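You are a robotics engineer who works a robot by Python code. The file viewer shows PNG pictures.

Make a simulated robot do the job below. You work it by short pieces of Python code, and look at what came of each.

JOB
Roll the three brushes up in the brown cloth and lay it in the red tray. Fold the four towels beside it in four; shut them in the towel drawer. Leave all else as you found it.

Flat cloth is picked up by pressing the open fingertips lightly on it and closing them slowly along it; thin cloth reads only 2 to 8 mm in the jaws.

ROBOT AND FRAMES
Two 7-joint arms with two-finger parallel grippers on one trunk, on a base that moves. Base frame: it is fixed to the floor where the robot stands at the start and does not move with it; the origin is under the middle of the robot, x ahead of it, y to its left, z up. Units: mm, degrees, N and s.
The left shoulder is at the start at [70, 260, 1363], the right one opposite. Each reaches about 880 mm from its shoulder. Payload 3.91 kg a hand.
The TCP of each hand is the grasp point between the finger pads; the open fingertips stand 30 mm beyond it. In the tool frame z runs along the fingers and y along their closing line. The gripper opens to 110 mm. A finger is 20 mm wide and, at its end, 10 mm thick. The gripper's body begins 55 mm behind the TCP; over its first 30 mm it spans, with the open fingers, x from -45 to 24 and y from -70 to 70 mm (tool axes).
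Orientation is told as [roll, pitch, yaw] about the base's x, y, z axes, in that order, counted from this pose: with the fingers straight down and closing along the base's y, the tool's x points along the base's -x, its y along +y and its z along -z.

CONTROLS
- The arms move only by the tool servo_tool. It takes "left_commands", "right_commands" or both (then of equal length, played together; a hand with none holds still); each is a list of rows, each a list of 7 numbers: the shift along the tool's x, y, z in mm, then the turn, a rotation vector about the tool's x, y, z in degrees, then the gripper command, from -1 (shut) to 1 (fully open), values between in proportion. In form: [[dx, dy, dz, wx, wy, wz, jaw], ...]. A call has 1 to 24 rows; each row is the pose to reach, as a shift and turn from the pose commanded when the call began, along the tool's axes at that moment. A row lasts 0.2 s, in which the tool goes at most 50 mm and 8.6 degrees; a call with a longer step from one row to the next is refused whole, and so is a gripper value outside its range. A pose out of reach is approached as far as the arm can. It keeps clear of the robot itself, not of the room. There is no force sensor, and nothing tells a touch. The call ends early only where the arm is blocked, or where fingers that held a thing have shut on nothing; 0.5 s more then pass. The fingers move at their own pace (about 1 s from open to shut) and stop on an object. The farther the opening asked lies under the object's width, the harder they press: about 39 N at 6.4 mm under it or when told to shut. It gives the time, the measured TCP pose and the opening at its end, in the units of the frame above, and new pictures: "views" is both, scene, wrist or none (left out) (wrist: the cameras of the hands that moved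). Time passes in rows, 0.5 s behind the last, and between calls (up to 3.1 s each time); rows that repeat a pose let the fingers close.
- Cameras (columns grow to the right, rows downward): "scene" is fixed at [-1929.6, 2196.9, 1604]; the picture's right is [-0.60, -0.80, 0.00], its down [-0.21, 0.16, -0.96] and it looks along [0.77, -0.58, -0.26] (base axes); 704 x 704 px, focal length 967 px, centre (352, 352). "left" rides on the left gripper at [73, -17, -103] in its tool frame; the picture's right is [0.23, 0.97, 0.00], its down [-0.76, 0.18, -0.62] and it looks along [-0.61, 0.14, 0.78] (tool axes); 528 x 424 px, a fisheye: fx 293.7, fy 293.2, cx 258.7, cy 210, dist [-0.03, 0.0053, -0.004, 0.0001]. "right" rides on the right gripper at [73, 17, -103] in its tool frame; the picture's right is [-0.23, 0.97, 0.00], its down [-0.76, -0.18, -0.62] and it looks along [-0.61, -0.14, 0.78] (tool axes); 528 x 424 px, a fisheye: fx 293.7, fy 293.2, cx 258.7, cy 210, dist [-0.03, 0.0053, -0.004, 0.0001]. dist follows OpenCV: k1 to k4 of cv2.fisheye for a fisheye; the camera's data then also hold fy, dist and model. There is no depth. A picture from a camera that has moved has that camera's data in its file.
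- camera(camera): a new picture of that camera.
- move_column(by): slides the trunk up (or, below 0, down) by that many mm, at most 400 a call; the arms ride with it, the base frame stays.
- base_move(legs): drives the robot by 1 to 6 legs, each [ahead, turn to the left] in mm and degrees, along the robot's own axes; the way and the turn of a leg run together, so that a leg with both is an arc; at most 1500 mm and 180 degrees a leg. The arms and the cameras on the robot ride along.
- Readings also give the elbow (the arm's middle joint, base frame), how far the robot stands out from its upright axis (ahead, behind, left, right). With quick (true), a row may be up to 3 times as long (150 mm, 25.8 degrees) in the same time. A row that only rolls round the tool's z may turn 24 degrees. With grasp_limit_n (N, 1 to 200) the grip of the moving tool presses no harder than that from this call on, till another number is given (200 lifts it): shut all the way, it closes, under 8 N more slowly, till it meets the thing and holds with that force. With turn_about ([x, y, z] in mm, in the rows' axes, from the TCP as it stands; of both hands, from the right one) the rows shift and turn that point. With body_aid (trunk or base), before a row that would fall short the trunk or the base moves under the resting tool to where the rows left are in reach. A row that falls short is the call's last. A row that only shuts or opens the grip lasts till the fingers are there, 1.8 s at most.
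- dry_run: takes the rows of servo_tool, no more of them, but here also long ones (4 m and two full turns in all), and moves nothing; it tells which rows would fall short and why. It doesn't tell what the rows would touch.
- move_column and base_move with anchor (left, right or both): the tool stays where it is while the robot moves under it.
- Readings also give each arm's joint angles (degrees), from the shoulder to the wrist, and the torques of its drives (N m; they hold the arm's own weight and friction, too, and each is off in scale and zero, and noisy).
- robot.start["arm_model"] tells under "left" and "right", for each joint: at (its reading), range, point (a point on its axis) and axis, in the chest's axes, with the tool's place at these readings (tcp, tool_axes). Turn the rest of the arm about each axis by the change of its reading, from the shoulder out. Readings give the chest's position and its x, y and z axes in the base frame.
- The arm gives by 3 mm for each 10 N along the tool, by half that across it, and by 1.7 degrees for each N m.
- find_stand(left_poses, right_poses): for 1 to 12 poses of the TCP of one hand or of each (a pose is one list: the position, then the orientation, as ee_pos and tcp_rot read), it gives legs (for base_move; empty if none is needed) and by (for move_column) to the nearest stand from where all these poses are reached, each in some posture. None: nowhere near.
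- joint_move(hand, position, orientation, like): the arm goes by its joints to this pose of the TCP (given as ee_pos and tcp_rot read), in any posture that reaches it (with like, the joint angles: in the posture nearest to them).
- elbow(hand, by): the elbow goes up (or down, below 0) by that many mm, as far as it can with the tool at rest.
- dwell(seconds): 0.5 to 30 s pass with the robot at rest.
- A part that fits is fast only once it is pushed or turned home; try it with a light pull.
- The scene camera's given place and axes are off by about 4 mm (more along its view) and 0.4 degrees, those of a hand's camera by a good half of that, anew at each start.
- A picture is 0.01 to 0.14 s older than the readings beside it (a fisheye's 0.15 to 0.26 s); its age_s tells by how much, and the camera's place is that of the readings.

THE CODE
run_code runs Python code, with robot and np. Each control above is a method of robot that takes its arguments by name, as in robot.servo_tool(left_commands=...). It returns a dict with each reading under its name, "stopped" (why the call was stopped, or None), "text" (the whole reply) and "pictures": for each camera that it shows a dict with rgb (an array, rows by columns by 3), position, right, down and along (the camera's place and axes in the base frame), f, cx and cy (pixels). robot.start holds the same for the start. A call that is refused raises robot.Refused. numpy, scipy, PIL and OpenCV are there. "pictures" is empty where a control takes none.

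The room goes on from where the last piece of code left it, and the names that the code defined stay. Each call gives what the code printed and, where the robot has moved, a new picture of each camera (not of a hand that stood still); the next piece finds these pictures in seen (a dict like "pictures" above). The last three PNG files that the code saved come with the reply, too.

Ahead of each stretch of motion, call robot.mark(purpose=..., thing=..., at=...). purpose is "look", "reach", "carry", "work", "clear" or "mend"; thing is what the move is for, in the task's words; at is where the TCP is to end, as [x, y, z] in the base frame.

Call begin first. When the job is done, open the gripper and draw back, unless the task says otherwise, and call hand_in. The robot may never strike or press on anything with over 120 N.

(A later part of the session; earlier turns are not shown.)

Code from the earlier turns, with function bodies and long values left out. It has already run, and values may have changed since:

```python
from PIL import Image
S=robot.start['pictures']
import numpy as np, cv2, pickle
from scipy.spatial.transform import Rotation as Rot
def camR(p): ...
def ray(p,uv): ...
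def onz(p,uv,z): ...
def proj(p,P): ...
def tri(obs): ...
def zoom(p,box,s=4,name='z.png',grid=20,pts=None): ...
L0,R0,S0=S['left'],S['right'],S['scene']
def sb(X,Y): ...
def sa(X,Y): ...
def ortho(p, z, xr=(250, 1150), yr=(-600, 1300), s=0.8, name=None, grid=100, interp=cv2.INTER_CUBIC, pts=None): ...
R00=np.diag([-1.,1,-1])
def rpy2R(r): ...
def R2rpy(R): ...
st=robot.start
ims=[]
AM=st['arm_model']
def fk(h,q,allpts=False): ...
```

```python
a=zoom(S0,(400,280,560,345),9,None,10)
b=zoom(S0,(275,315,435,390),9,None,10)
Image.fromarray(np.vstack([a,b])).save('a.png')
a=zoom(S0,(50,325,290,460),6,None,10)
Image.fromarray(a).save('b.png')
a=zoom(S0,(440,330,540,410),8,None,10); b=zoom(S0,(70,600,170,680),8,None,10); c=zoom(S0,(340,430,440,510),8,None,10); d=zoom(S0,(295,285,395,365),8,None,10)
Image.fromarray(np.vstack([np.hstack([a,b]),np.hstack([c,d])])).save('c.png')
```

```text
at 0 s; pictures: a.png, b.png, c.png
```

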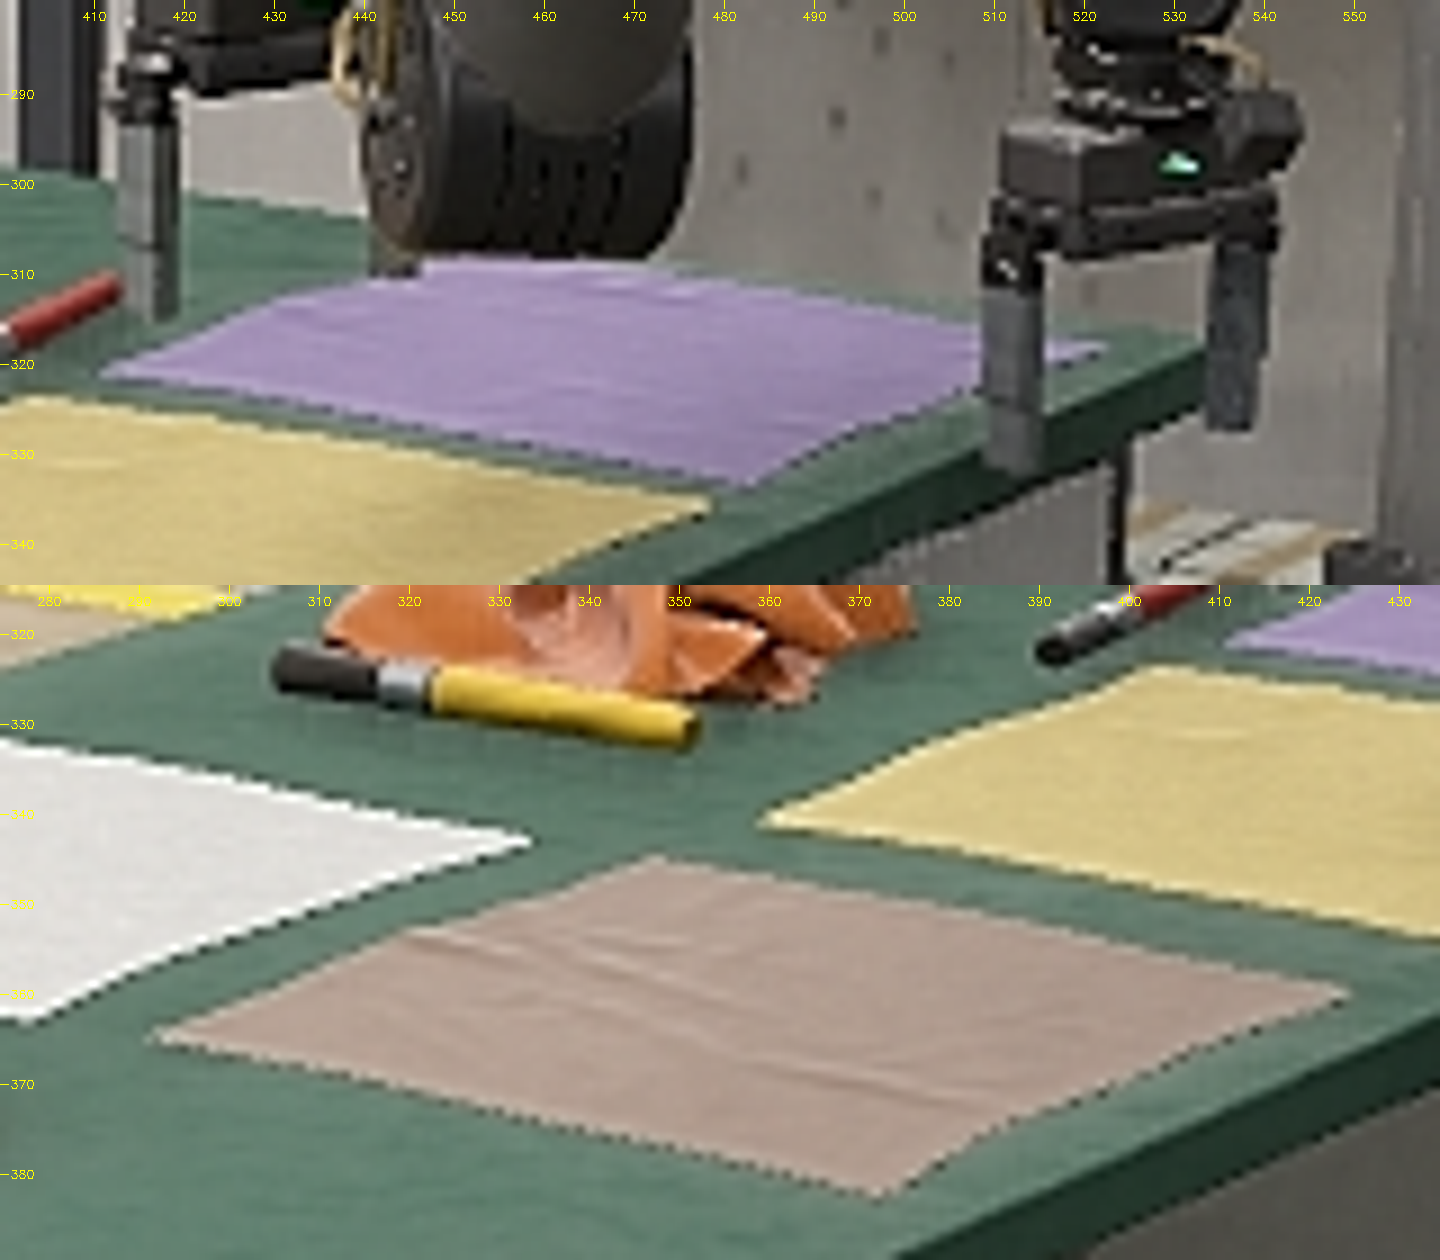

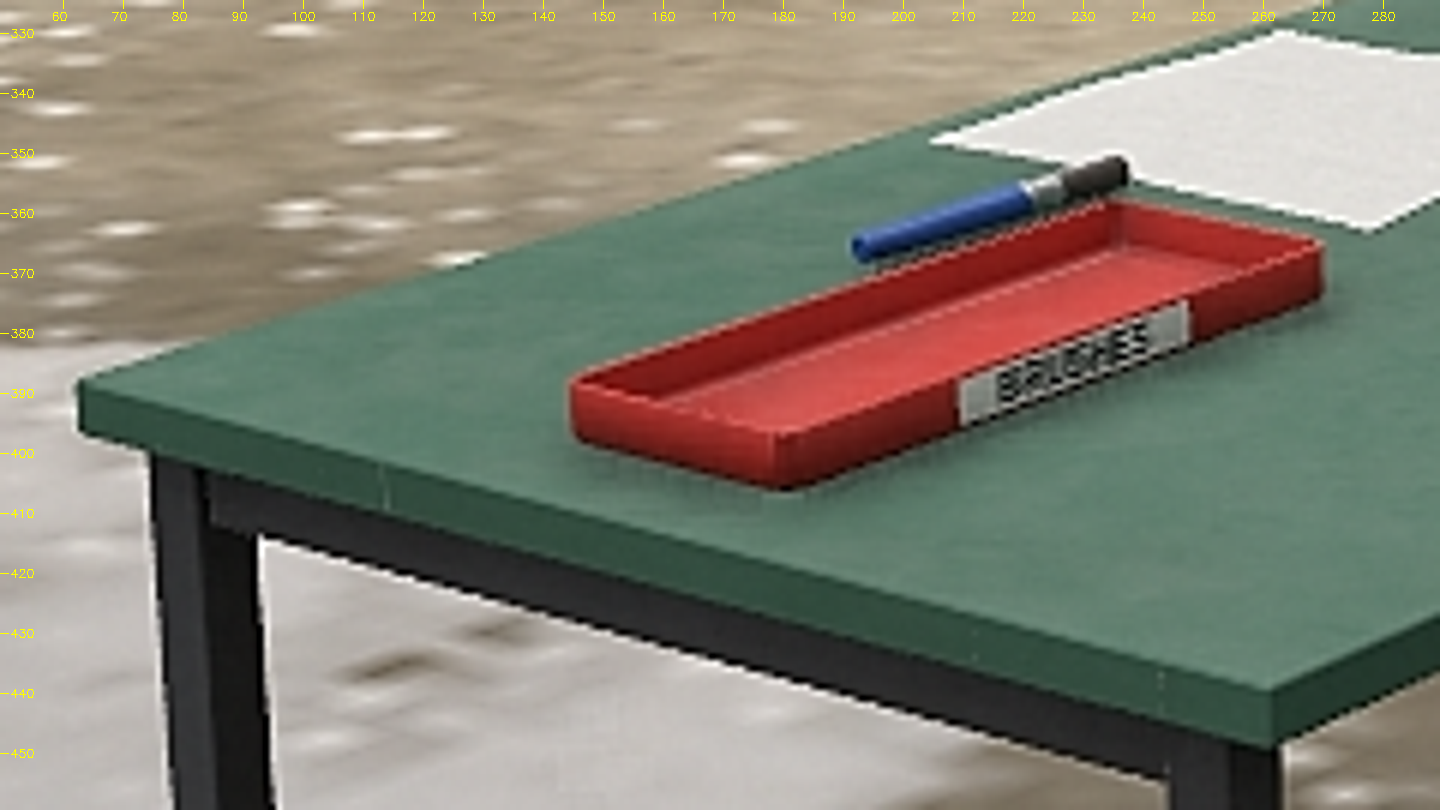

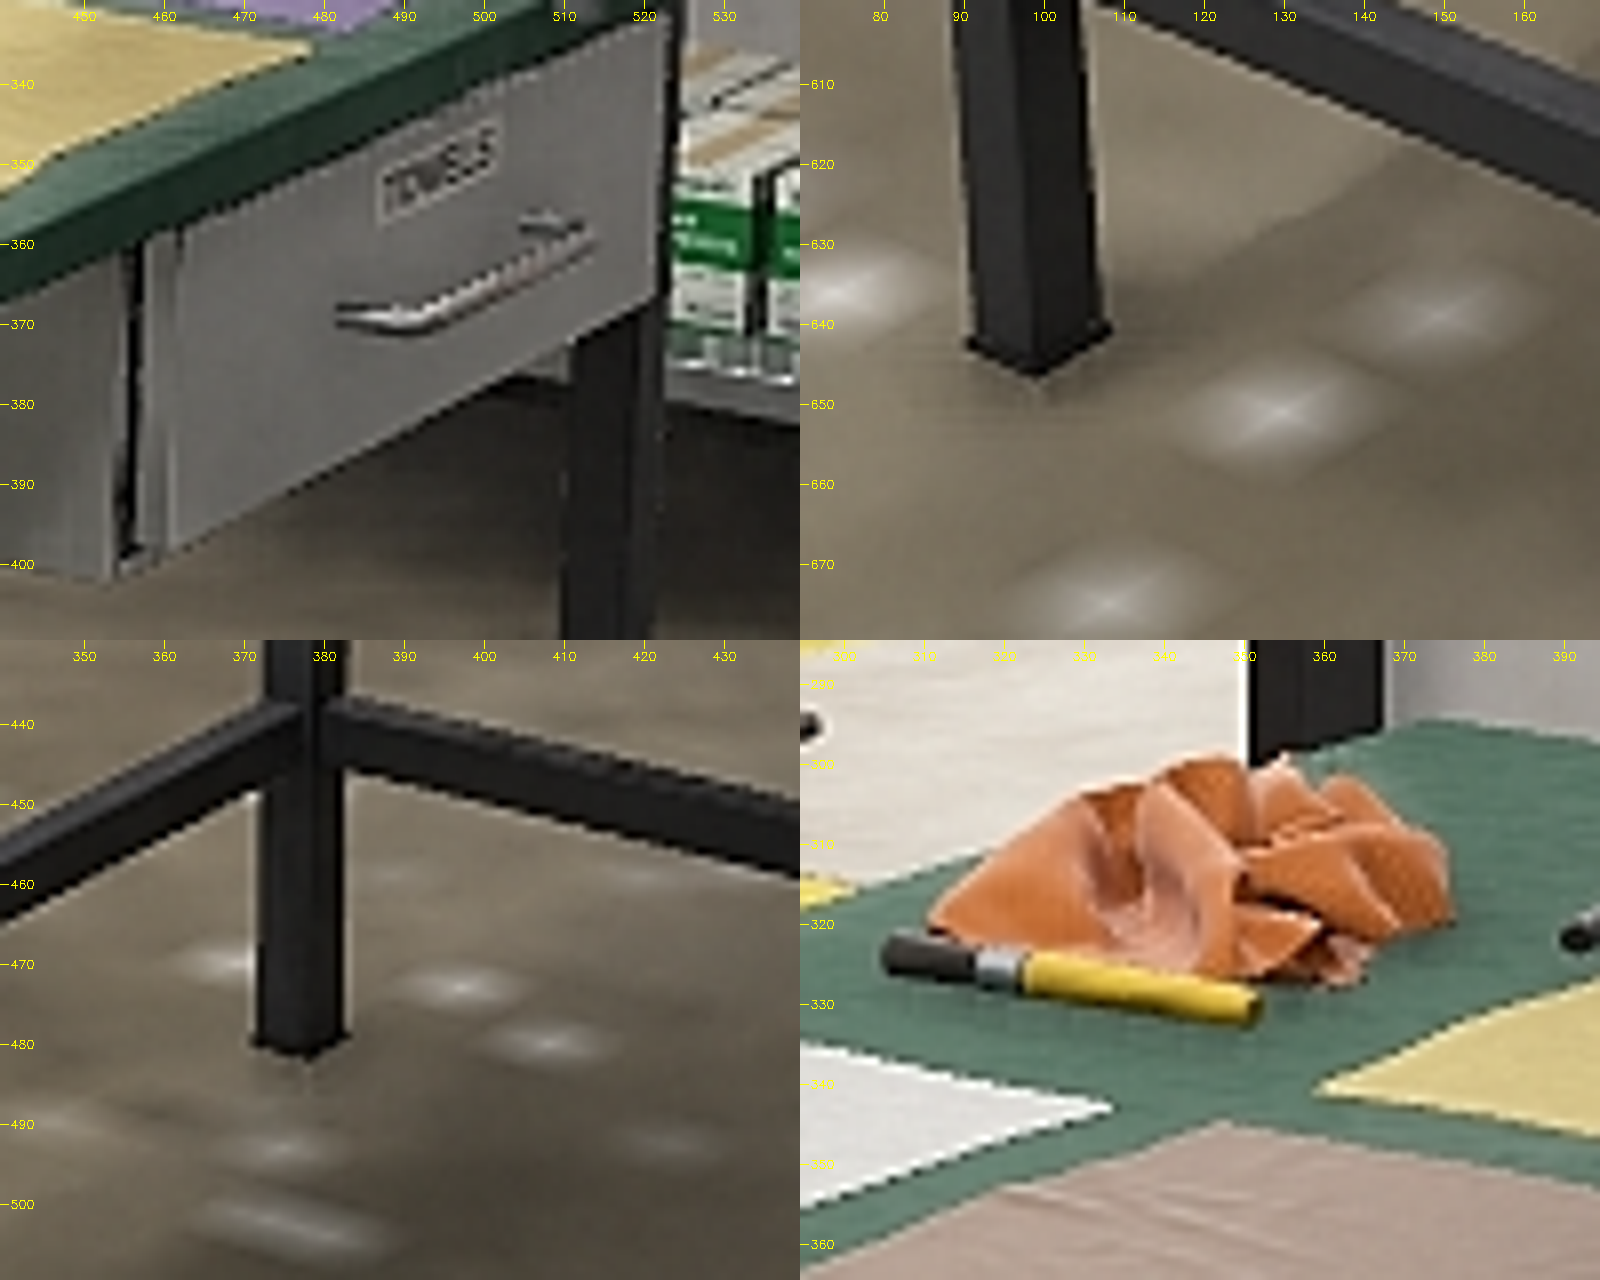

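```python
from scipy.optimize import least_squares
CAL={'scene':np.zeros(6),'left':np.zeros(6),'right':np.zeros(6)}
def adj(p,c):
    q=dict(p); R=camR(p)
    q['position']=np.array(p['position'])+R.T@c[:3]
    R2=Rot.from_rotvec(np.radians(c[3:])).as_matrix()@R
    q['right'],q['down'],q['along']=R2
    return q
def fix(p,name): return adj(p,CAL[name])
fing={'left':[((1,-1),(155.5,135.5)),((-1,-1),(154,166)),((1,1),(362.7,177.7)),((-1,1),(349.5,204.5))],
      'right':[((1,-1),(155,167)),((-1,-1),(168,194.5)),((1,1),(362,123.5)),((-1,1),(363.3,157))]}
planepts=[[('scene',S0,(359,341)),('left',L0,(433.3,241))],
[('scene',S0,(347,344.8)),('left',L0,(470,236))],
[('scene',S0,(334.5,343)),('left',L0,(460,261))],
[('scene',S0,(483.5,333.7)),('left',L0,(64.5,3)),('right',R0,(511,163))],
[('scene',S0,(204,348.3)),('left',L0,(503,321))],
[('scene',S0,(402.5,323.5)),('right',R0,(506,312))]]
scf=[('right',60,(512.3,331.7)),('right',-60,(536.3,327)),('left',60,(416.7,314.6)),('left',-60,(443.5,310))]
def res(x,verbose=False):
    C={'scene':x[:6],'left':x[6:12],'right':x[12:18]}; z=x[18]; w=x[19]
    r=[x[:3]/3,x[3:6]/.3,x[6:9]/2,x[9:12]/.2,x[12:15]/2,x[15:18]/.2,[(w-9.7)/.5]]
    for h,p in(('left',L0),('right',R0)):
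        P=np.array(st[h+'_ee_pos']);R=rpy2R(st[h+'_tcp_rot']); q=adj(p,C[h])
        for (a,b),uv in fing[h]: r.append((proj(q,P+R@[a*w,b*55,30])-uv)/1.0)
    for h,y,uv in scf:
        P=np.array(st[h+'_ee_pos']);R=rpy2R(st[h+'_tcp_rot'])
        r.append((proj(adj(S0,C['scene']),P+R@[0,y,30])-uv)/.6)
    for i,ob in enumerate(planepts):
        X=np.r_[x[20+2*i:22+2*i],z]
        for n,p,uv in ob: r.append((proj(adj(p,C[n]),X)-uv)/(.6 if n=='scene' else 1))
    if verbose:
        for k in r: print(np.round(k,1),end=' ')
    return np.concatenate(r)
x0=np.r_[np.zeros(18),797,9.7,np.concatenate([onz(o[1][1],o[1][2],797)[:2] for o in planepts])]
s=least_squares(res,x0);res(s.x,True)
print('\n',np.round(s.x[:20],2).tolist(), np.sqrt(np.diag(np.linalg.inv(s.jac.T@s.jac)))[18])
CAL={'scene':s.x[:6],'left':s.x[6:12],'right':s.x[12:18]}; ZT=s.x[18]
Sc=fix(S0,'scene')
tc=onz(Sc,[(261.3,439.3),(62.3,387.5),(372.5,294),(535,317.5)],ZT);print(tc)
print(np.degrees(np.arctan2(*(tc[1]-tc[0])[1::-1])),np.degrees(np.arctan2(*(tc[2]-tc[1])[1::-1])),np.degrees(np.arctan2(*(tc[3]-tc[0])[1::-1])))
e=onz(Sc,[(261.3,439.3),(374.3,389),(434.5,362),(477.5,343.5)],ZT);print(e,np.degrees(np.arctan2(*(e[3]-e[0])[1::-1])))
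e2=onz(fix(R0,'right'),[(217,254.5),(372,173),(423,156),(527,114)],ZT);print(e2,np.degrees(np.arctan2(*(e2[0]-e2[3])[1::-1])))
```

```text
[-0.1 -0.1  0.1] [-0.5  0.6  1.2] [-1.  -1.5  0.6] [-0.4  0.4 -0.1] [-0.3  0.5  1.2] [ 0.7 -0.5 -0.4] [-0.5] [ 0.3 -0.4] [0.2 1.1] [-0.4 -0.5] [-0.4 -0.3] [0.3 0.1] [0.4 0.1] [-0.6  0.4] [ 0.  -0.8] [ 0.2 -0.3] [ 0.  -0.3] [ 0.  -0.5] [ 0.2 -0.4] [-0.5  0.2] [-0.3 -0.4] [0.4 0.1] [0.2 0.4] [ 0.1 -0.2] [0.1 0.2] [-0.9  0.3] [-0.1 -0.5] [-0.3  0.1] [0.  0.4] [-0.   0.2] [0.4 0.7] [0.7 1. ] 
 [-0.32, -0.27, 0.17, -0.14, 0.18, 0.37, -2.03, -2.93, 1.15, -0.07, 0.08, -0.02, -0.67, 0.93, 2.45, 0.15, -0.09, -0.07, 799.06, 9.47] 0.7920583897763835
[[ -48.3 1074.   799.1]
 [ 633.4 1309.6  799.1]
 [1162.6 -193.7  799.1]
 [ 476.7 -425.4  799.1]]
19.067546443515553 -70.60583691068669 -70.70416894236608
[[ -48.3 1074.   799.1]
 [ 115.8  605.6  799.1]
 [ 230.2  282.4  799.1]
 [ 319.6   15.7  799.1]] -70.83232568399595
[[ 435.9 -305.6  799.1]
 [ 394.4 -203.5  799.1]
 [ 388.8 -171.3  799.1]
 [ 367.8  -83.1  799.1]] -72.98387228932911
at 0 s; pictures: none, as the robot has not moved
```

```python
YAW=19.2
RT=Rot.from_euler('z',YAW,degrees=True).as_matrix()   # table -> base
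def T2B(P): return np.array(P,float)@RT.T
def B2T(P): return np.array(P,float)@RT
def tcam(p,name):
    q=fix(p,name)
    for k in('position','right','down','along'): q[k]=B2T(q[k])
    return q
St=tcam(S0,'scene')
print('table',B2T(tc))
for n,c in dict(brown=[(372.3,382.7),(425,360),(347,344.8),(290.5,365)],yellow=[(438.5,354.5),(479,335.7),(402.5,323.5),(359,341)],purple=[(483.5,333.7),(523,318),(447,308.5),(410.5,321)],white=[(278,363.2),(334.5,343),(263.5,329.3),(204,348.3)]).items():
    P=onz(St,c,ZT); print(n,P[:,:2].tolist() and np.round(P[:,:2]).tolist(),np.linalg.norm(P-np.roll(P,1,0),axis=1))
print('tray bottom',onz(St,[(180,406.5),(269.8,373.5),(144.5,398)],ZT))
for z in (825,830): print('tray top',onz(St,[(180,396.5),(270,364.5),(236,357.8),(144.3,388)],z))
for n,c in dict(blue=[(192.5,365.7),(221,357.5),(236.5,352.5)],yellow=[(351,330.5),(322.5,326),(305.5,323.7)],red=[(412.5,311.3),(401,316.7),(391.3,321.8)]).items():
    P=onz(St,c,ZT+10); print(n,np.round(P).tolist(),np.linalg.norm(P[0]-P[2]))
print('orange',onz(St,[(310.5,319),(333,327),(362,328),(376,319.5)],ZT))
Rt=tcam(R0,'right')
print('handle',tri([(St,(482,369)),(Rt,(475,56))]),tri([(St,(505,358)),(Rt,(318,131))]))
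print('drawer corner',tri([(St,(521.5,366.5)),(Rt,(201,169.5))]))
ortho(St,ZT,xr=(200,1150),yr=(-650,1120),s=.9,name='a.png');
```

```text
table [[ 307.6 1030.1  799.1]
 [1028.8 1028.4  799.1]
 [1034.2 -565.3  799.1]
 [ 310.3 -558.5  799.1]]
brown [[346.0, 486.0], [346.0, 188.0], [649.0, 176.0], [651.0, 476.0]] [304.7 298.1 303.7 299.9]
yellow [[344.0, 107.0], [352.0, -189.0], [659.0, -190.0], [645.0, 111.0]] [301.5 295.4 307.3 300.9]
purple [[352.0, -223.0], [343.0, -525.0], [650.0, -503.0], [656.0, -240.0]] [304.3 301.8 308.2 262.7]
white [[694.0, 482.0], [696.0, 180.0], [1009.0, 170.0], [1000.0, 482.0]] [305.6 301.5 312.5 312.4]
tray bottom [[641.6 961.1 799.1]
 [644.1 583.5 799.1]
 [771.4 963.4 799.1]]
tray top [[644.6 956.6 825. ]
 [647.  578.4 825. ]
 [777.4 580.2 825. ]
 [776.5 957.5 825. ]]
tray top [[633.4 967.8 830. ]
 [635.8 592.  830. ]
 [765.4 593.9 830. ]
 [764.4 968.8 830. ]]
blue [[863.0, 679.0, 809.0], [856.0, 561.0, 809.0], [856.0, 488.0, 809.0]] 191.39661236613333
yellow [[727.0, 39.0, 809.0], [846.0, 43.0, 809.0], [915.0, 50.0, 809.0]] 188.2604845508669
red [[710.0, -344.0, 809.0], [698.0, -242.0, 809.0], [684.0, -153.0, 809.0]] 193.5042062707417
orange [[ 970.2  -53.4  799.1]
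 [ 831.1   -0.1  799.1]
 [ 739.4  -47.6  799.1]
 [ 771.1 -186.8  799.1]]
handle (array([ 320. , -160.1,  691.7]), [array([0.3, 0.2]), array([0.8, 1. ])]) (array([ 321.2, -341.6,  689.9]), [array([0.3, 0.1]), array([0.9, 0.9])])
drawer corner (array([ 321.5, -488. ,  624.6]), [array([0.2, 0.1]), array([0.6, 0.4])])
at 0 s; pictures: a.png
```

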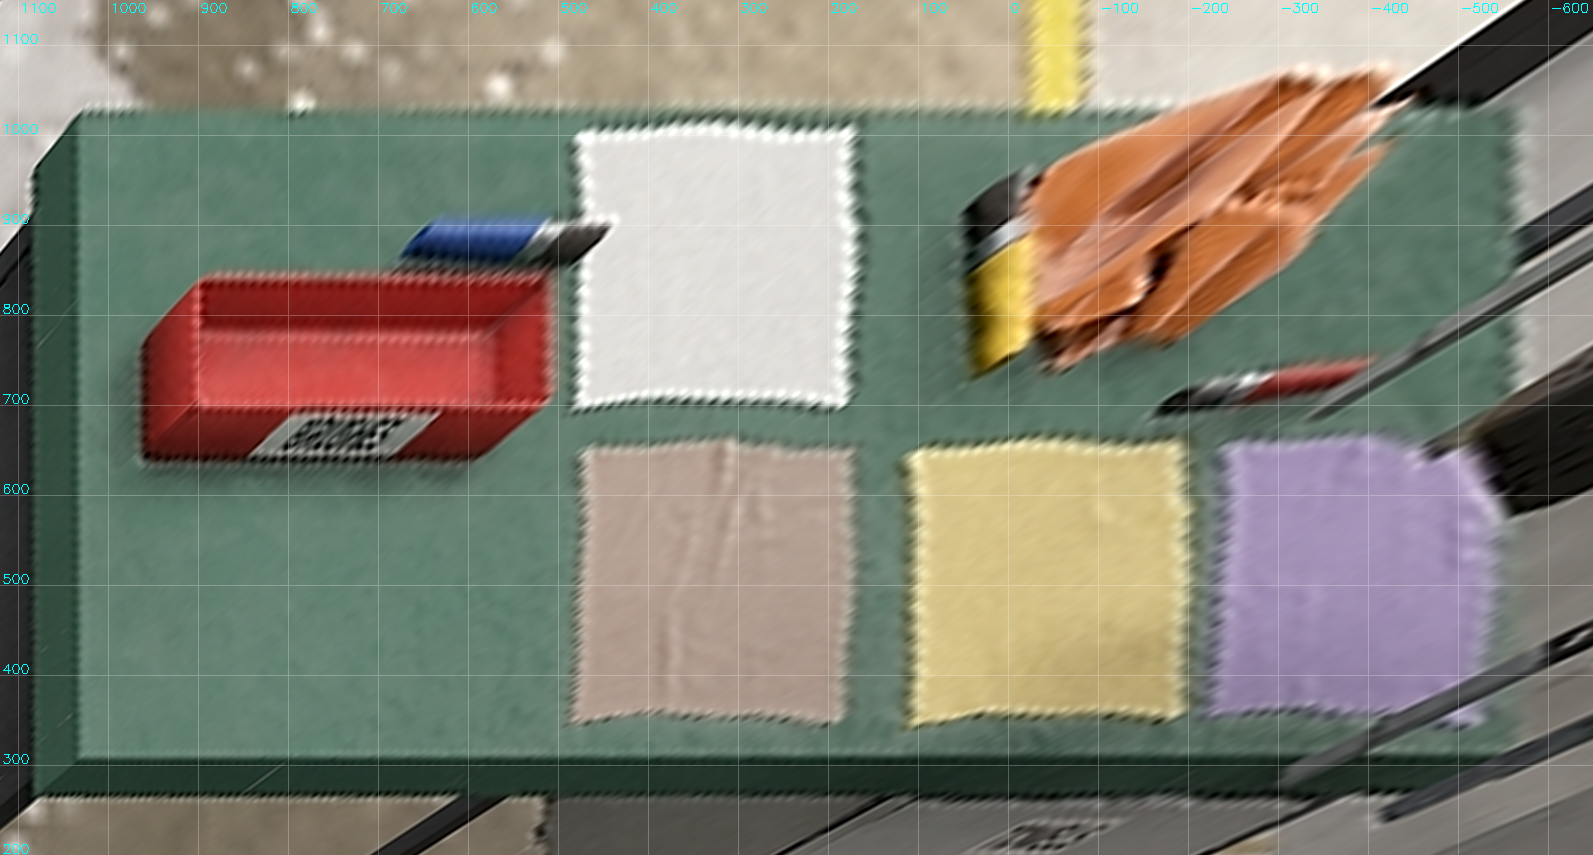

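```python
def rotm(a,th):
    K=np.array([[0,-a[2],a[1]],[a[2],0,-a[0]],[-a[1],a[0],0]]); return np.eye(3)+np.sin(th)*K+(1-np.cos(th))*K@K
_AX={h:[np.array(a)/np.linalg.norm(a) for a in AM[h]['axis']] for h in AM}
_PT={h:np.array(AM[h]['point']) for h in AM}
_TA={}
for h in AM:
    u,s_,vt=np.linalg.svd(np.array(AM[h]['tool_axes']).T); _TA[h]=u@vt
def fk(h,q):
    R=np.eye(3); t=np.zeros(3); pts=[]; axs=[]
    for i in range(7):
        a=_AX[h][i]; p=_PT[h][i]
        pts.append(R@p+t); axs.append(R@a)
        Ri=rotm(a,np.radians(q[i]-AM[h]['at'][i])); t=t+R@(p-Ri@p); R=R@Ri
    return R@np.array(AM[h]['tcp'])+t,R@_TA[h],np.array(pts),np.array(axs)
def ik(h,P,R,q0,iters=80,cen=0.15):
    rg=np.array(AM[h]['range'],float); q=np.array(q0,float); mid=rg.mean(1); half=(rg[:,1]-rg[:,0])/2
    for it in range(iters):
        p,r,pts,ax=fk(h,q)
        e=np.r_[(P-p)/300,Rot.from_matrix(R@r.T).as_rotvec()]
        J=np.vstack([np.cross(ax,p-pts).T/300,ax.T])
        n=(q-mid)/half
        w=np.ones(7)
        for _ in range(2):
            Jw=J*w; Ji=(w[:,None]*Jw.T)@np.linalg.inv(Jw@Jw.T+1e-3*np.eye(6))
            g=-cen*n**5*(it<iters-8)
            dq=Ji@e+(np.eye(7)-Ji@J)@(g*w)
            w=np.where(((q>=rg[:,1]-1.01)&(dq>0))|((q<=rg[:,0]+1.01)&(dq<0)),1e-3,w)
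        dq=np.degrees(dq); dq*=min(1,12/max(abs(dq).max(),1e-9))
        q=np.clip(q+dq,rg[:,0]+1,rg[:,1]-1)
    p,r,pts,ax=fk(h,q)
    return q,np.linalg.norm(P-p),np.degrees(Rot.from_matrix(R@r.T).magnitude()),pts
def Rz(a): return rotm([0,0,1],np.radians(a))
def Ry(a): return rotm([0,1,0],np.radians(a))
def Rx(a): return rotm([1,0,0],np.radians(a))
def ori(yaw=0,fwd=0,left=0):
    # fingers down, turned by yaw; fwd>0: fingers point towards +U; left>0: fingers point towards +V
    return Rx(left)@Ry(-fwd)@Rz(yaw)@R00
seeds=[[20,20,-25,90,0,-90,0],[20,40,-60,90,-40,-60,90],[10,60,-70,100,0,-60,0],[30,20,0,70,0,-90,-90]]
def test(h,stand,P,R,pr=True,name=''):
    U,V,hd,zc=stand; Rb=Rz(hd)
    Pc=Rb.T@(np.array(P,float)-[U,V,zc]); Rc=Rb.T@R
    rg=np.array(AM[h]['range'],float); best=None
    for s_ in seeds:
        q,ep,er,pts=ik(h,Pc,Rc,s_,50)
        m=np.minimum(q-rg[:,0],rg[:,1]-q).min(); sc=ep+er*3-m*.05
        if best is None or sc<best[0]: best=(sc,q,ep,er,m,pts)
    _,q,ep,er,m,pts=best
    if pr: print(f'{name:14s}{h:6s} err {ep:4.0f} {er:3.0f} margin {m:3.0f} q',np.round(q).astype(int),'elbow',np.round(Rb@pts[3]+[U,V,zc]).astype(int))
    return best
for stand in [(130,300,0,1363),(130,300,0,1250),(180,300,0,1330)]:
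    print(stand)
    test('right',stand,(697,-250,830),ori(90),name='red')
    test('right',stand,(810,43,830),ori(0,20),name='yellow')
    test('left',stand,(858,600,830),ori(-90),name='blue')
    test('left',stand,(710,770,860),ori(-90),name='tray')
    for U in (370,480,620):
        for f in (-45,0,45):
            test('left',stand,(U,400,830),ori(-90,f),name=f'roll{U},{f}')
```

```text
(130, 300, 0, 1363)
red           right  err    0   0 margin  32 q [ 39  24  19  34 -26 -77 -95] elbow [ 435 -126 1116]
yellow        right  err    0   0 margin  38 q [ 49  16 -47  40 -43 -41  72] elbow [ 492  -41 1135]
blue          left   err   48   2 margin  13 q [ 56   3   2  15   0 -69 -93] elbow [ 529  581 1175]
tray          left   err    0   0 margin  29 q [ 36  19  19  47 -50 -86 -67] elbow [ 434  694 1096]
roll370,-45   left   err    0   0 margin  16 q [  60    9 -116   84  -68   17   76] elbow [ 519  589 1160]
roll370,0     left   err    0   0 margin  14 q [ -12   11  -43  117    1 -101  -47] elbow [146 614 991]
roll370,45    left   err    0   0 margin  23 q [ -29    8  -55  111   61  -28 -101] elbow [  34  586 1022]
roll480,-45   left   err    0   0 margin  13 q [  65   -2 -125   56  -71   37   58] elbow [ 536  524 1190]
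roll480,0     left   err    0   0 margin  16 q [  62   13 -110  100  -68  -32   86] elbow [ 525  619 1175]
roll480,45    left   err    0   0 margin  23 q [-12   8 -56 106  61 -42 -97] elbow [140 588 989]
roll620,-45   left   err   10   0 margin   8 q [  47  -13    0   15    0 -107  -77] elbow [ 492  472 1137]
roll620,0     left   err    0   0 margin  17 q [ 16  -6 -22  81   6 -98 -73] elbow [ 330  512 1010]
roll620,45    left   err    0   0 margin  43 q [ 28  20 -88  92  41 -65 -40] elbow [ 374  664 1042]
(130, 300, 0, 1250)
red           right  err    0   0 margin  12 q [  40   20   36   56  -45 -103  -85] elbow [ 442 -107  997]
yellow        right  err    0   0 margin  23 q [ 34   0   0  71  -1 -86   1] elbow [438  40 955]
blue          left   err    7   0 margin   6 q [ 67   3   1   8   0 -75 -93] elbow [ 560  582 1131]
tray          left   err    0   0 margin  13 q [  81   44 -102   61  -71    3   18] elbow [ 489  801 1200]
roll370,-45   left   err    0   0 margin  18 q [  73   13 -114  107  -66   21   93] elbow [ 555  616 1127]
roll370,0     left   err    0   0 margin   9 q [  80   -4 -126  135  -70  -32  137] elbow [ 567  510 1168]
roll370,45    left   err    0   0 margin   9 q [ -39   -5  -50  135   64  -31 -135] elbow [-21 502 947]
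roll480,-45   left   err    0   0 margin  16 q [  80    6 -121   84  -68   37   75] elbow [ 570  576 1168]
roll480,0     left   err    0   0 margin  16 q [  82   10 -117  119  -68  -21  108] elbow [ 572  597 1184]
roll480,45    left   err    0   0 margin  11 q [ -22  -12  -41  128   68  -45 -142] elbow [ 87 460 902]
roll620,-45   left   err   21   3 margin   1 q [  82  -11 -146   44  -68   70   52] elbow [ 561  471 1174]
roll620,0     left   err    0   0 margin  17 q [  82   12 -111   91  -67   -8   79] elbow [ 571  609 1189]
roll620,45    left   err    0   0 margin  29 q [ 46  27 -95 113  15 -86 -11] elbow [ 451  704 1005]
(180, 300, 0, 1330)
red           right  err    0   0 margin  23 q [ 30  21  35  56 -51 -92 -79] elbow [ 443 -114 1042]
yellow        right  err    0   0 margin  33 q [ 33  16 -19  67 -51 -66  65] elbow [ 474  -53 1038]
blue          left   err    0   0 margin  24 q [ 51   4   1  26 -10 -77 -84] elbow [ 564  590 1119]
tray          left   err    0   0 margin  17 q [ 66  48 -90  66 -67  -7  17] elbow [ 502  822 1220]
roll370,-45   left   err    0   0 margin  17 q [  60   12 -114  100  -67   11   87] elbow [ 568  610 1129]
roll370,0     left   err    0   0 margin   9 q [ -16   14  -46  127   -6 -106  -36] elbow [170 632 966]
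roll370,45    left   err    0   0 margin  22 q [ -38    7  -57  119   62  -22 -108] elbow [  32  582 1020]
roll480,-45   left   err    0   0 margin  16 q [  67    6 -119   80  -68   26   73] elbow [ 594  576 1171]
roll480,0     left   err    0   0 margin  14 q [  67   10 -118  114  -70  -33  104] elbow [ 592  597 1169]
roll480,45    left   err    0   0 margin  23 q [ -24    3  -50  116   61  -37 -111] elbow [115 558 975]
roll620,-45   left   err    0   0 margin   1 q [  50   -9   23    3  -69 -113  -11] elbow [ 557  513 1112]
roll620,0     left   err    0   0 margin  17 q [  69   13 -108   90  -67  -20   76] elbow [ 597  615 1187]
roll620,45    left   err    0   0 margin  31 q [  58   17 -116  106  -36  -83   61] elbow [ 555  646 1121]
at 0 s; pictures: none, as the robot has not moved
```

```python
from scipy.interpolate import CubicSpline, PchipInterpolator
from scipy.spatial.transform import RotationSpline, Slerp
last=dict(robot.start); CMD={}; JAW={'left':110.,'right':110.}; PIC={}; LOG=[]
def meas(h): return B2T(last[h+'_ee_pos']), RT.T@rpy2R(last[h+'_tcp_rot'])
def sync(*hs):
    for h in hs or('left','right'): CMD[h]=meas(h)
def upd(r):
    for k,v in r.items():
        if k!='pictures': last[k]=v
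    for c,p in r.get('pictures',{}).items(): PIC[c]=tcam(p,c); LOG.append((last['time_s'],c,p))
    return r
def status(hs=('left','right')):
    x,y,hd=last['robot x, y, heading']; b=B2T([x,y,0])
    print(f"t={last['time_s']} stopped={last['stopped']} base U,V,hd={b[0]:.0f},{b[1]:.0f},{hd-YAW:.1f} chest z={last['chest position'][2]}")
    for h in hs:
        P,R=meas(h); print(' ',h,P,'d',P-CMD[h][0],'rpy',R2rpy(R),'w',last[h+'_grip_width'],'q',np.round(last[h+'_joint angles']).astype(int),'elb',np.round(B2T(last[h+'_elbow'])).astype(int),'tq',last[h+'_joint torques'])
def torows(h,traj):
    P0,R0_=CMD[h]
    return [list(map(float,np.r_[R0_.T@(P-P0),np.degrees(Rot.from_matrix(R0_.T@R).as_rotvec()),np.clip(w/55-1,-1,1)])) for P,R,w in traj]
def hold(h,n=1,w=None,after=None):
    P,R,w0=after[-1] if after else (*CMD[h],JAW[h])
    return [(P,R,w0 if w is None else w)]*n
def path(h,ways,n=None,v=42,om=7.6,after=None,ease=(1,1),jaw_at=None):
    """smooth path through way-points (P,R,w); None keeps the last value"""
    cur=after[-1] if after else (*CMD[h],JAW[h]); W=[cur]
    for w in ways:
        w=tuple(w)+(None,)*(3-len(w))
        W.append((np.array(w[0],float) if w[0] is not None else W[-1][0], w[1] if w[1] is not None else W[-1][1], w[2] if w[2] is not None else W[-1][2]))
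    d=[max(np.linalg.norm(b[0]-a[0])/v,np.degrees(Rot.from_matrix(a[1].T@b[1]).magnitude())/om,.05) for a,b in zip(W,W[1:])]
    s=np.r_[0,np.cumsum(d)]
    ss=np.linspace(0,s[-1],400)
    Pp=PchipInterpolator(s,np.array([w[0] for w in W])); Rs=Slerp(s,Rot.from_matrix([w[1] for w in W]))
    PP=Pp(ss); RR=Rs(np.clip(ss,0,s[-1]))
    c=np.r_[0,np.cumsum(np.maximum(np.maximum(np.linalg.norm(np.diff(PP,axis=0),axis=1)/v,np.degrees((RR[:-1].inv()*RR[1:]).magnitude())/om),1e-6))]
    nmin=int(np.ceil(c[-1]+0.75*sum(ease))); n=max(n or 0,nmin,1)
    t=np.arange(n)+.5; sp=np.ones(n); ramp=max(1.5,min(3,n-c[-1]))
    if ease[0]: sp=np.minimum(sp,t/ramp)
    if ease[1]: sp=np.minimum(sp,(n-t)/ramp)
    if c[-1]/sp.sum()>1.1: sp=np.maximum(sp,.6)
    u=np.interp(np.cumsum(sp)/sp.sum()*c[-1],c,ss); u[-1]=s[-1]
    return [(Pp(x),Rs(min(x,s[-1])).as_matrix(),float(np.interp(x,s,[w[2] for w in W]))) for x in u]
def path2(wl,wr,**k):
    al,ar=k.pop('after',(None,None))
    n=max(len(path('left',wl,after=al,**k)),len(path('right',wr,after=ar,**k))); k['n']=n
    return path('left',wl,after=al,**k),path('right',wr,after=ar,**k)
def pad(T):
    n=max(len(t) for t in T.values()); return {h:t+[t[-1]]*(n-len(t)) for h,t in T.items()},n
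def play(left=None,right=None,views=None,**kw):
    T,n=pad({h:t for h,t in(('left',left),('right',right)) if t})
    nch=int(np.ceil(n/24)); i=0
    while i<n:
        j=min(n,i+int(np.ceil(n/nch)))
        a={h+'_commands':torows(h,t[i:j]) for h,t in T.items()}
        if views and j==n: a['views']=views
        r=upd(robot.servo_tool(**a,**kw))
        for h,t in T.items(): CMD[h]=t[j-1][:2]; JAW[h]=t[j-1][2]
        if r['stopped']:
            print('STOPPED',r['stopped'],'\n',r['text'][:600]); sync(*T.keys()); status(); raise RuntimeError('stopped')
        i=j
    return r
def dry(left=None,right=None):
    T,n=pad({h:t for h,t in(('left',left),('right',right)) if t})
    idx=np.unique(np.round(np.linspace(0,n-1,min(n,24))).astype(int))
    r=robot.dry_run(**{h+'_commands':torows(h,[t[i] for i in idx]) for h,t in T.items()}); print(r['text'][:900]); return r
def mark(p,thing,at): robot.mark(purpose=p,thing=thing,at=[float(round(x)) for x in T2B(at)])
def snap(*cs):
    for c in cs or('scene','left','right'): upd(robot.camera(camera=c))
def drive(legs):
    r=upd(robot.base_move(legs=legs)); sync(); return r
sync()
mark('reach','red brush',(697,-250,830))
P,R=CMD['right']
play(right=path('right',[(P+[0,0,60],),(P+[40,0,130],Rz(10)@R)]))
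hd=np.degrees(np.arctan2(315,150))
drive([[0,float(hd+YAW)],[float(np.hypot(315,150)),0],[0,float(-hd)]])
status()
```

```text
t=10.4 stopped=None base U,V,hd=150,314,0.1 chest z=1363.3
  left [632.5 400.3 914.4] d [0. 0. 0.] rpy [-0.1  0.   0.2] w 109.9 q [  18   -6  -26   94    7 -113   19] elb [ 363  525 1015] tq [13.45, -3.27, -0.51, 6.79, -0.13, 0.21, -0.08]
  right [563.   65.8 958.6] d [0. 0. 0.] rpy [ 0.2  0.  10.2] w 109.9 q [  81   38 -109  118  -71  -17  158] elb [ 533 -154 1303] tq [18.68, -0.54, 7.33, 1.13, -0.02, 0.03, 0.07]
at 10 s; pictures: scene, right, left
```

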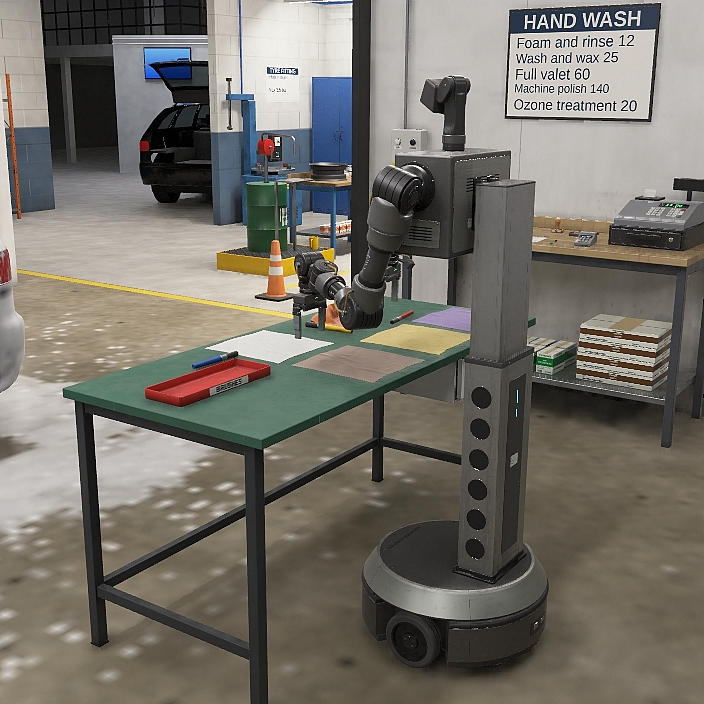

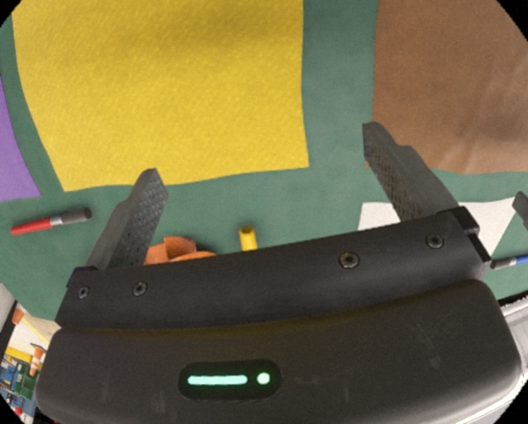

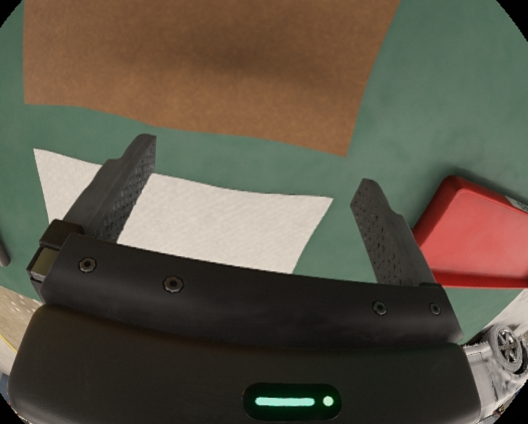

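```python
def take():
    for c,p in seen.items(): PIC[c]=tcam(p,c); LOG.append((last['time_s'],c,p))
take()
a=ortho(PIC['right'],ZT,xr=(400,950),yr=(-450,850),s=1.1,grid=50)
b=ortho(PIC['left'],ZT,xr=(400,950),yr=(-450,850),s=1.1,grid=50)
Image.fromarray(np.vstack([a,b])).save('a.png')
zoom(PIC['right'],(0,160,130,260),8,'b.png',10)
print(onz(PIC['right'],[(12,230.5),(51,221),(90,213)],ZT+9))
print(onz(PIC['right'],[(247,231)],ZT+9))
print(tri([(PIC['right'],(362,202)),(PIC['left'],(33.5,149)),(St,(334.5,343))]))
print(tri([(PIC['left'],(346,157)),(St,(290.5,365))]))
```

```text
[[ 712.3 -343.7  808.1]
 [ 695.7 -231.7  808.1]
 [ 685.3 -152.5  808.1]]
[[723.3  44.8 808.1]]
(array([696.8, 181.6, 799.2]), [array([-0. ,  1.4]), array([-0.1, -2.4]), array([-0.3,  0. ])])
(array([649.7, 478.8, 800.6]), [array([-0.3, -1.4]), array([-0.3, -0.2])])
at 10 s; pictures: a.png, b.png
```

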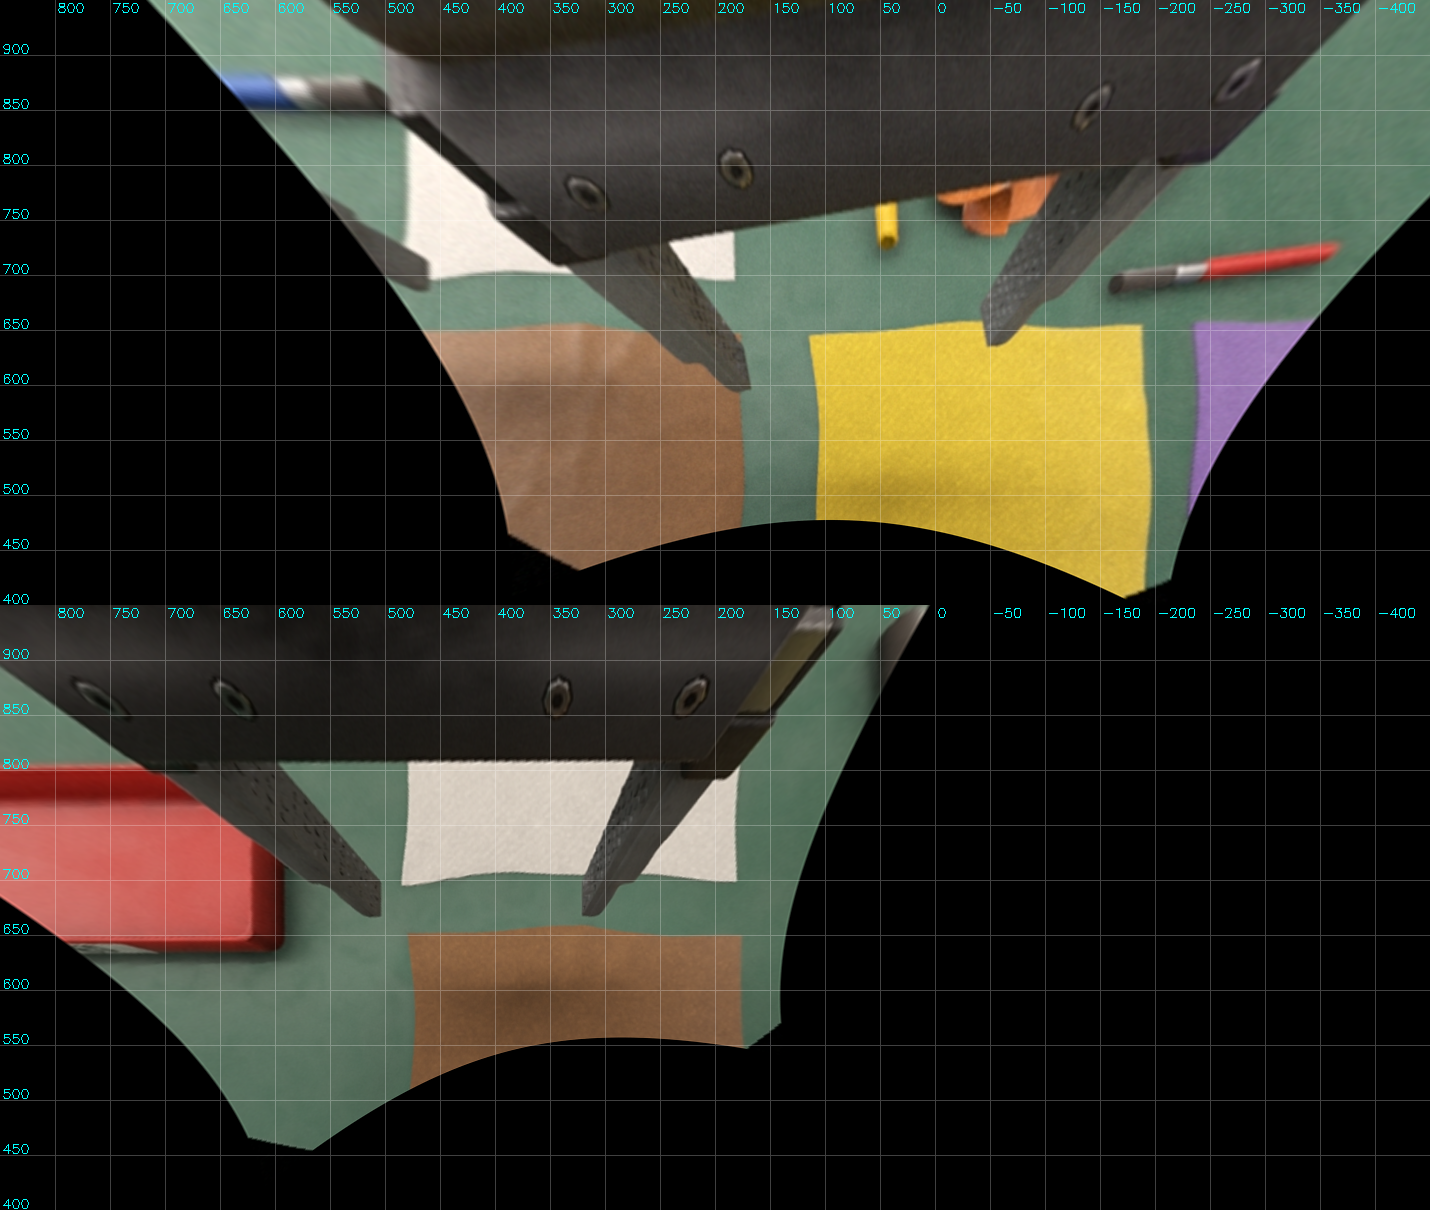

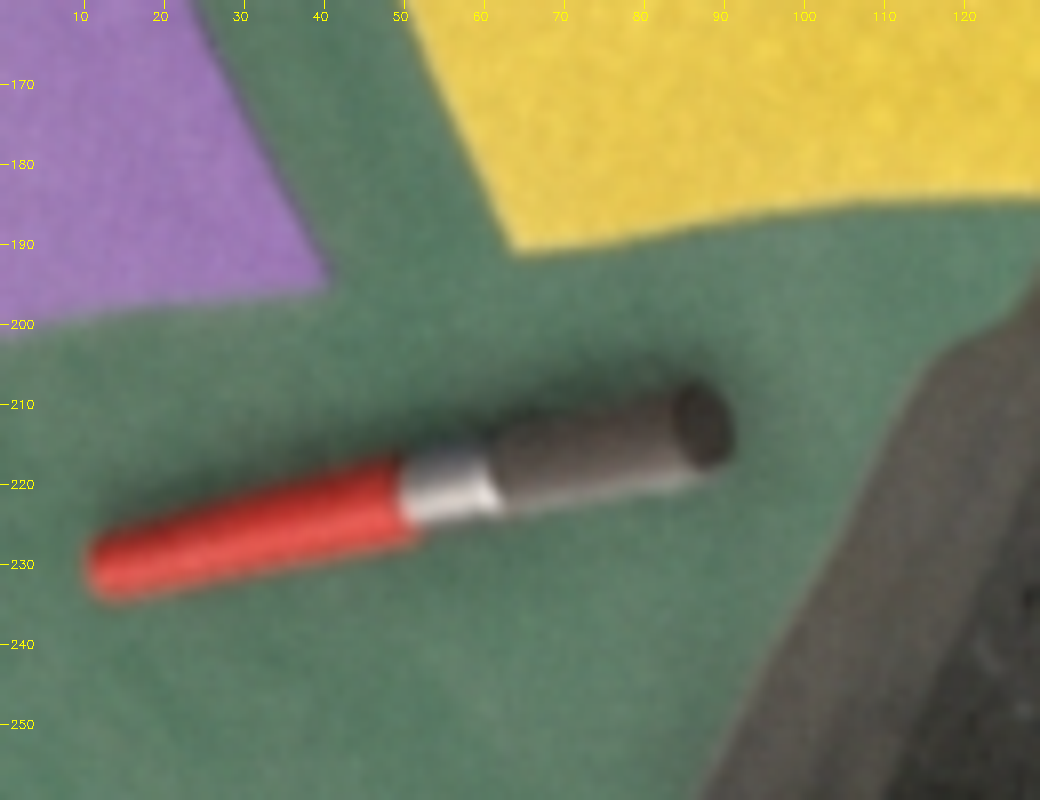

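```python
tl=path('left',[((840,585,910),ori(-92,8),45),((858,590,832),)])
tr=path('right',[((699,-255,900),ori(98),45),((699,-255,832),)])
print(len(tl),len(tr))
dry(left=tl);dry(right=tr)
for zc in(1363,1300,1270,1240):
    for f in(0,8): test('left',(150,314,0,zc),(858-30*np.sin(np.radians(f)),590,832),ori(-92,f),name=f'{zc} {f}')
```

```text
16 16
left hand would fall short: row 2, 3, 4, 5, 6, 7, 8, 9, 10, 11, 12, 13, 14, 15, 16 (row 2: the arm would meet the robot's body; short by 27.0 mm and 6.0 degrees; the last pose is in reach with the trunk moved by -150.0 mm; with body_aid the robot looks for a place from which the rows are in reach)
every row is in reach
1363 0        left   err   31   1 margin  13 q [ 55   1   1  15   0 -69 -93] elbow [ 548  582 1171]
1363 8        left   err    7   0 margin   6 q [ 57   1   1   8   0 -57 -94] elbow [ 554  583 1183]
1300 0        left   err    5   0 margin  13 q [ 59   1   1  15   0 -75 -93] elbow [ 561  583 1135]
1300 8        left   err    0   0 margin  28 q [ 53   7  -8  30 -35 -71 -58] elbow [ 538  617 1097]
1270 0        left   err    0   0 margin  22 q [ 58   3   0  24 -10 -82 -84] elbow [ 556  591 1095]
1270 8        left   err    0   0 margin  30 q [ 52   7  -4  36 -42 -77 -53] elbow [ 536  620 1065]
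1240 0        left   err    0   0 margin  25 q [ 56   2   2  34 -13 -90 -82] elbow [ 550  591 1053]
1240 8        left   err    0   0 margin  29 q [ 52   6   1  42 -45 -85 -52] elbow [ 535  616 1032]
at 10 s; pictures: scene
```

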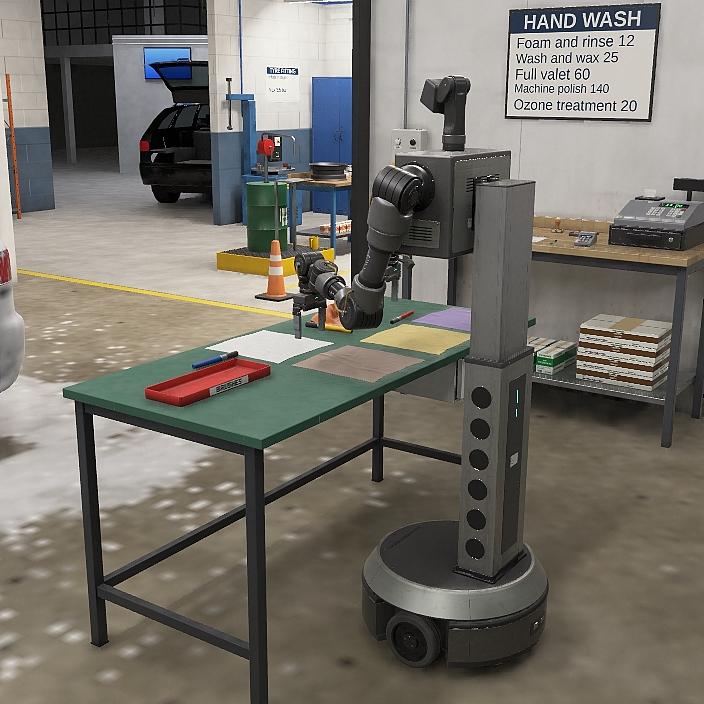

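```python
def chest():
    c=B2T(last['chest position']); Rb=RT.T@np.array(last['chest axes']).T; return c,Rb
def ikc(h,P,R,q0,dz=0,cen=0.15):
    c,Rb=chest(); q,ep,er,pts=ik(h,Rb.T@(np.array(P,float)-c-[0,0,dz]),Rb.T@R,q0,60,cen)
    print(h,np.round(P),'q',np.round(q).astype(int),'err %.1f %.1f'%(ep,er),'elbow',np.round(Rb@pts[3]+c+[0,0,dz]).astype(int)); return q
for s_ in ([65,20,-70,40,-60,-30,0],[70,20,-90,40,-60,-10,0],[60,15,-50,40,-50,-40,0]):
    q=ikc('left',(845,588,995),ori(-92,8),s_,cen=0.02)
    q2=ikc('left',(854,590,832),ori(-92,8),q,-90,cen=0.02)
    q3=ikc('left',(450,330,832),ori(-90,0),q2,-90)
```

```text
left [845 588 995] q [ 75  15 -67  32 -78 -25   7] err 0.0 0.0 elbow [ 583  649 1277]
left [854 590 832] q [ 66   9 -35  14 -58 -49 -29] err 0.0 0.0 elbow [ 574  619 1142]
left [450 330 832] q [  77   -6 -118  114  -70  -22  119] err 0.0 0.0 elbow [ 581  507 1178]
left [845 588 995] q [ 79  16 -87  37 -74  -9  17] err 0.0 0.0 elbow [ 586  651 1296]
left [854 590 832] q [  77    6 -122   21  -56   21   26] err 0.0 0.0 elbow [ 586  587 1170]
left [450 330 832] q [  77   -6 -118  114  -70  -22  119] err 0.0 0.0 elbow [ 581  507 1178]
left [845 588 995] q [ 71  14 -48  30 -80 -42  -1] err 0.0 0.0 elbow [ 578  648 1259]
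left [854 590 832] q [ 66   9 -35  14 -58 -49 -29] err 0.0 0.0 elbow [ 574  620 1142]
left [450 330 832] q [  77   -6 -118  114  -70  -22  119] err 0.0 0.0 elbow [ 581  507 1178]
at 10 s; pictures: none, as the robot has not moved
```

```python
qg=ikc('left',(845,588,995),ori(-92,8),[79,16,-87,37,-74,-9,17],cen=0.0)
q0=np.array(last['left_joint angles']); c,Rb=chest()
low=[]
for t in np.linspace(0,1,11):
    p,r,pts,_=fk('left',q0+(qg-q0)*t); tips=np.array([Rb@(p+r@[0,y,30])+c for y in(-65,65)]); low.append(tips[:,2].min())
print(np.round(low))
def jmove(h,P,R,like):
    r=upd(robot.joint_move(hand=h,position=list(map(float,T2B(P))),orientation=list(map(float,R2rpy(RT@R))),like=list(map(float,like)))); sync(h); return r
def column(by,**k):
    r=upd(robot.move_column(by=by,**k)); sync(); return r
if min(low)>850:
    mark('reach','blue brush',(855,590,832))
    jmove('left',(845,588,995),ori(-92,8),qg)
    mark('reach','red brush',(699,-255,832))
    play(right=path('right',[((699,-255,1000),ori(98),45)]),left=hold('left',2,45))
    column(-100)
    status()
```

```text
left [845 588 995] q [ 79  16 -87  37 -74  -9  17] err 0.0 0.0 elbow [ 586  651 1296]
[885. 887. 890. 890. 886. 880. 874. 876. 888. 915. 956.]
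t=18.5 stopped=None base U,V,hd=150,314,0.1 chest z=1262.9
  left [844.9 588.6 895.8] d [0. 0. 0.] rpy [  8.1   0.2 -91.9] w 45.5 q [ 80  16 -88  37 -74  -8  17] elb [ 586  652 1197] tq [25.26, 0.75, 3.84, 0.27, 0.18, 0.17, -0.09]
  right [ 698.8 -255.2  900.8] d [0. 0. 0.] rpy [ 0.1 -0.1 98.1] w 45.9 q [  93   51 -124   61  -63   16    5] elb [ 480 -223 1259] tq [19.5, -2.79, 5.82, -3.28, 0.16, -0.04, 0.0]
at 19 s; pictures: scene, right, left
```

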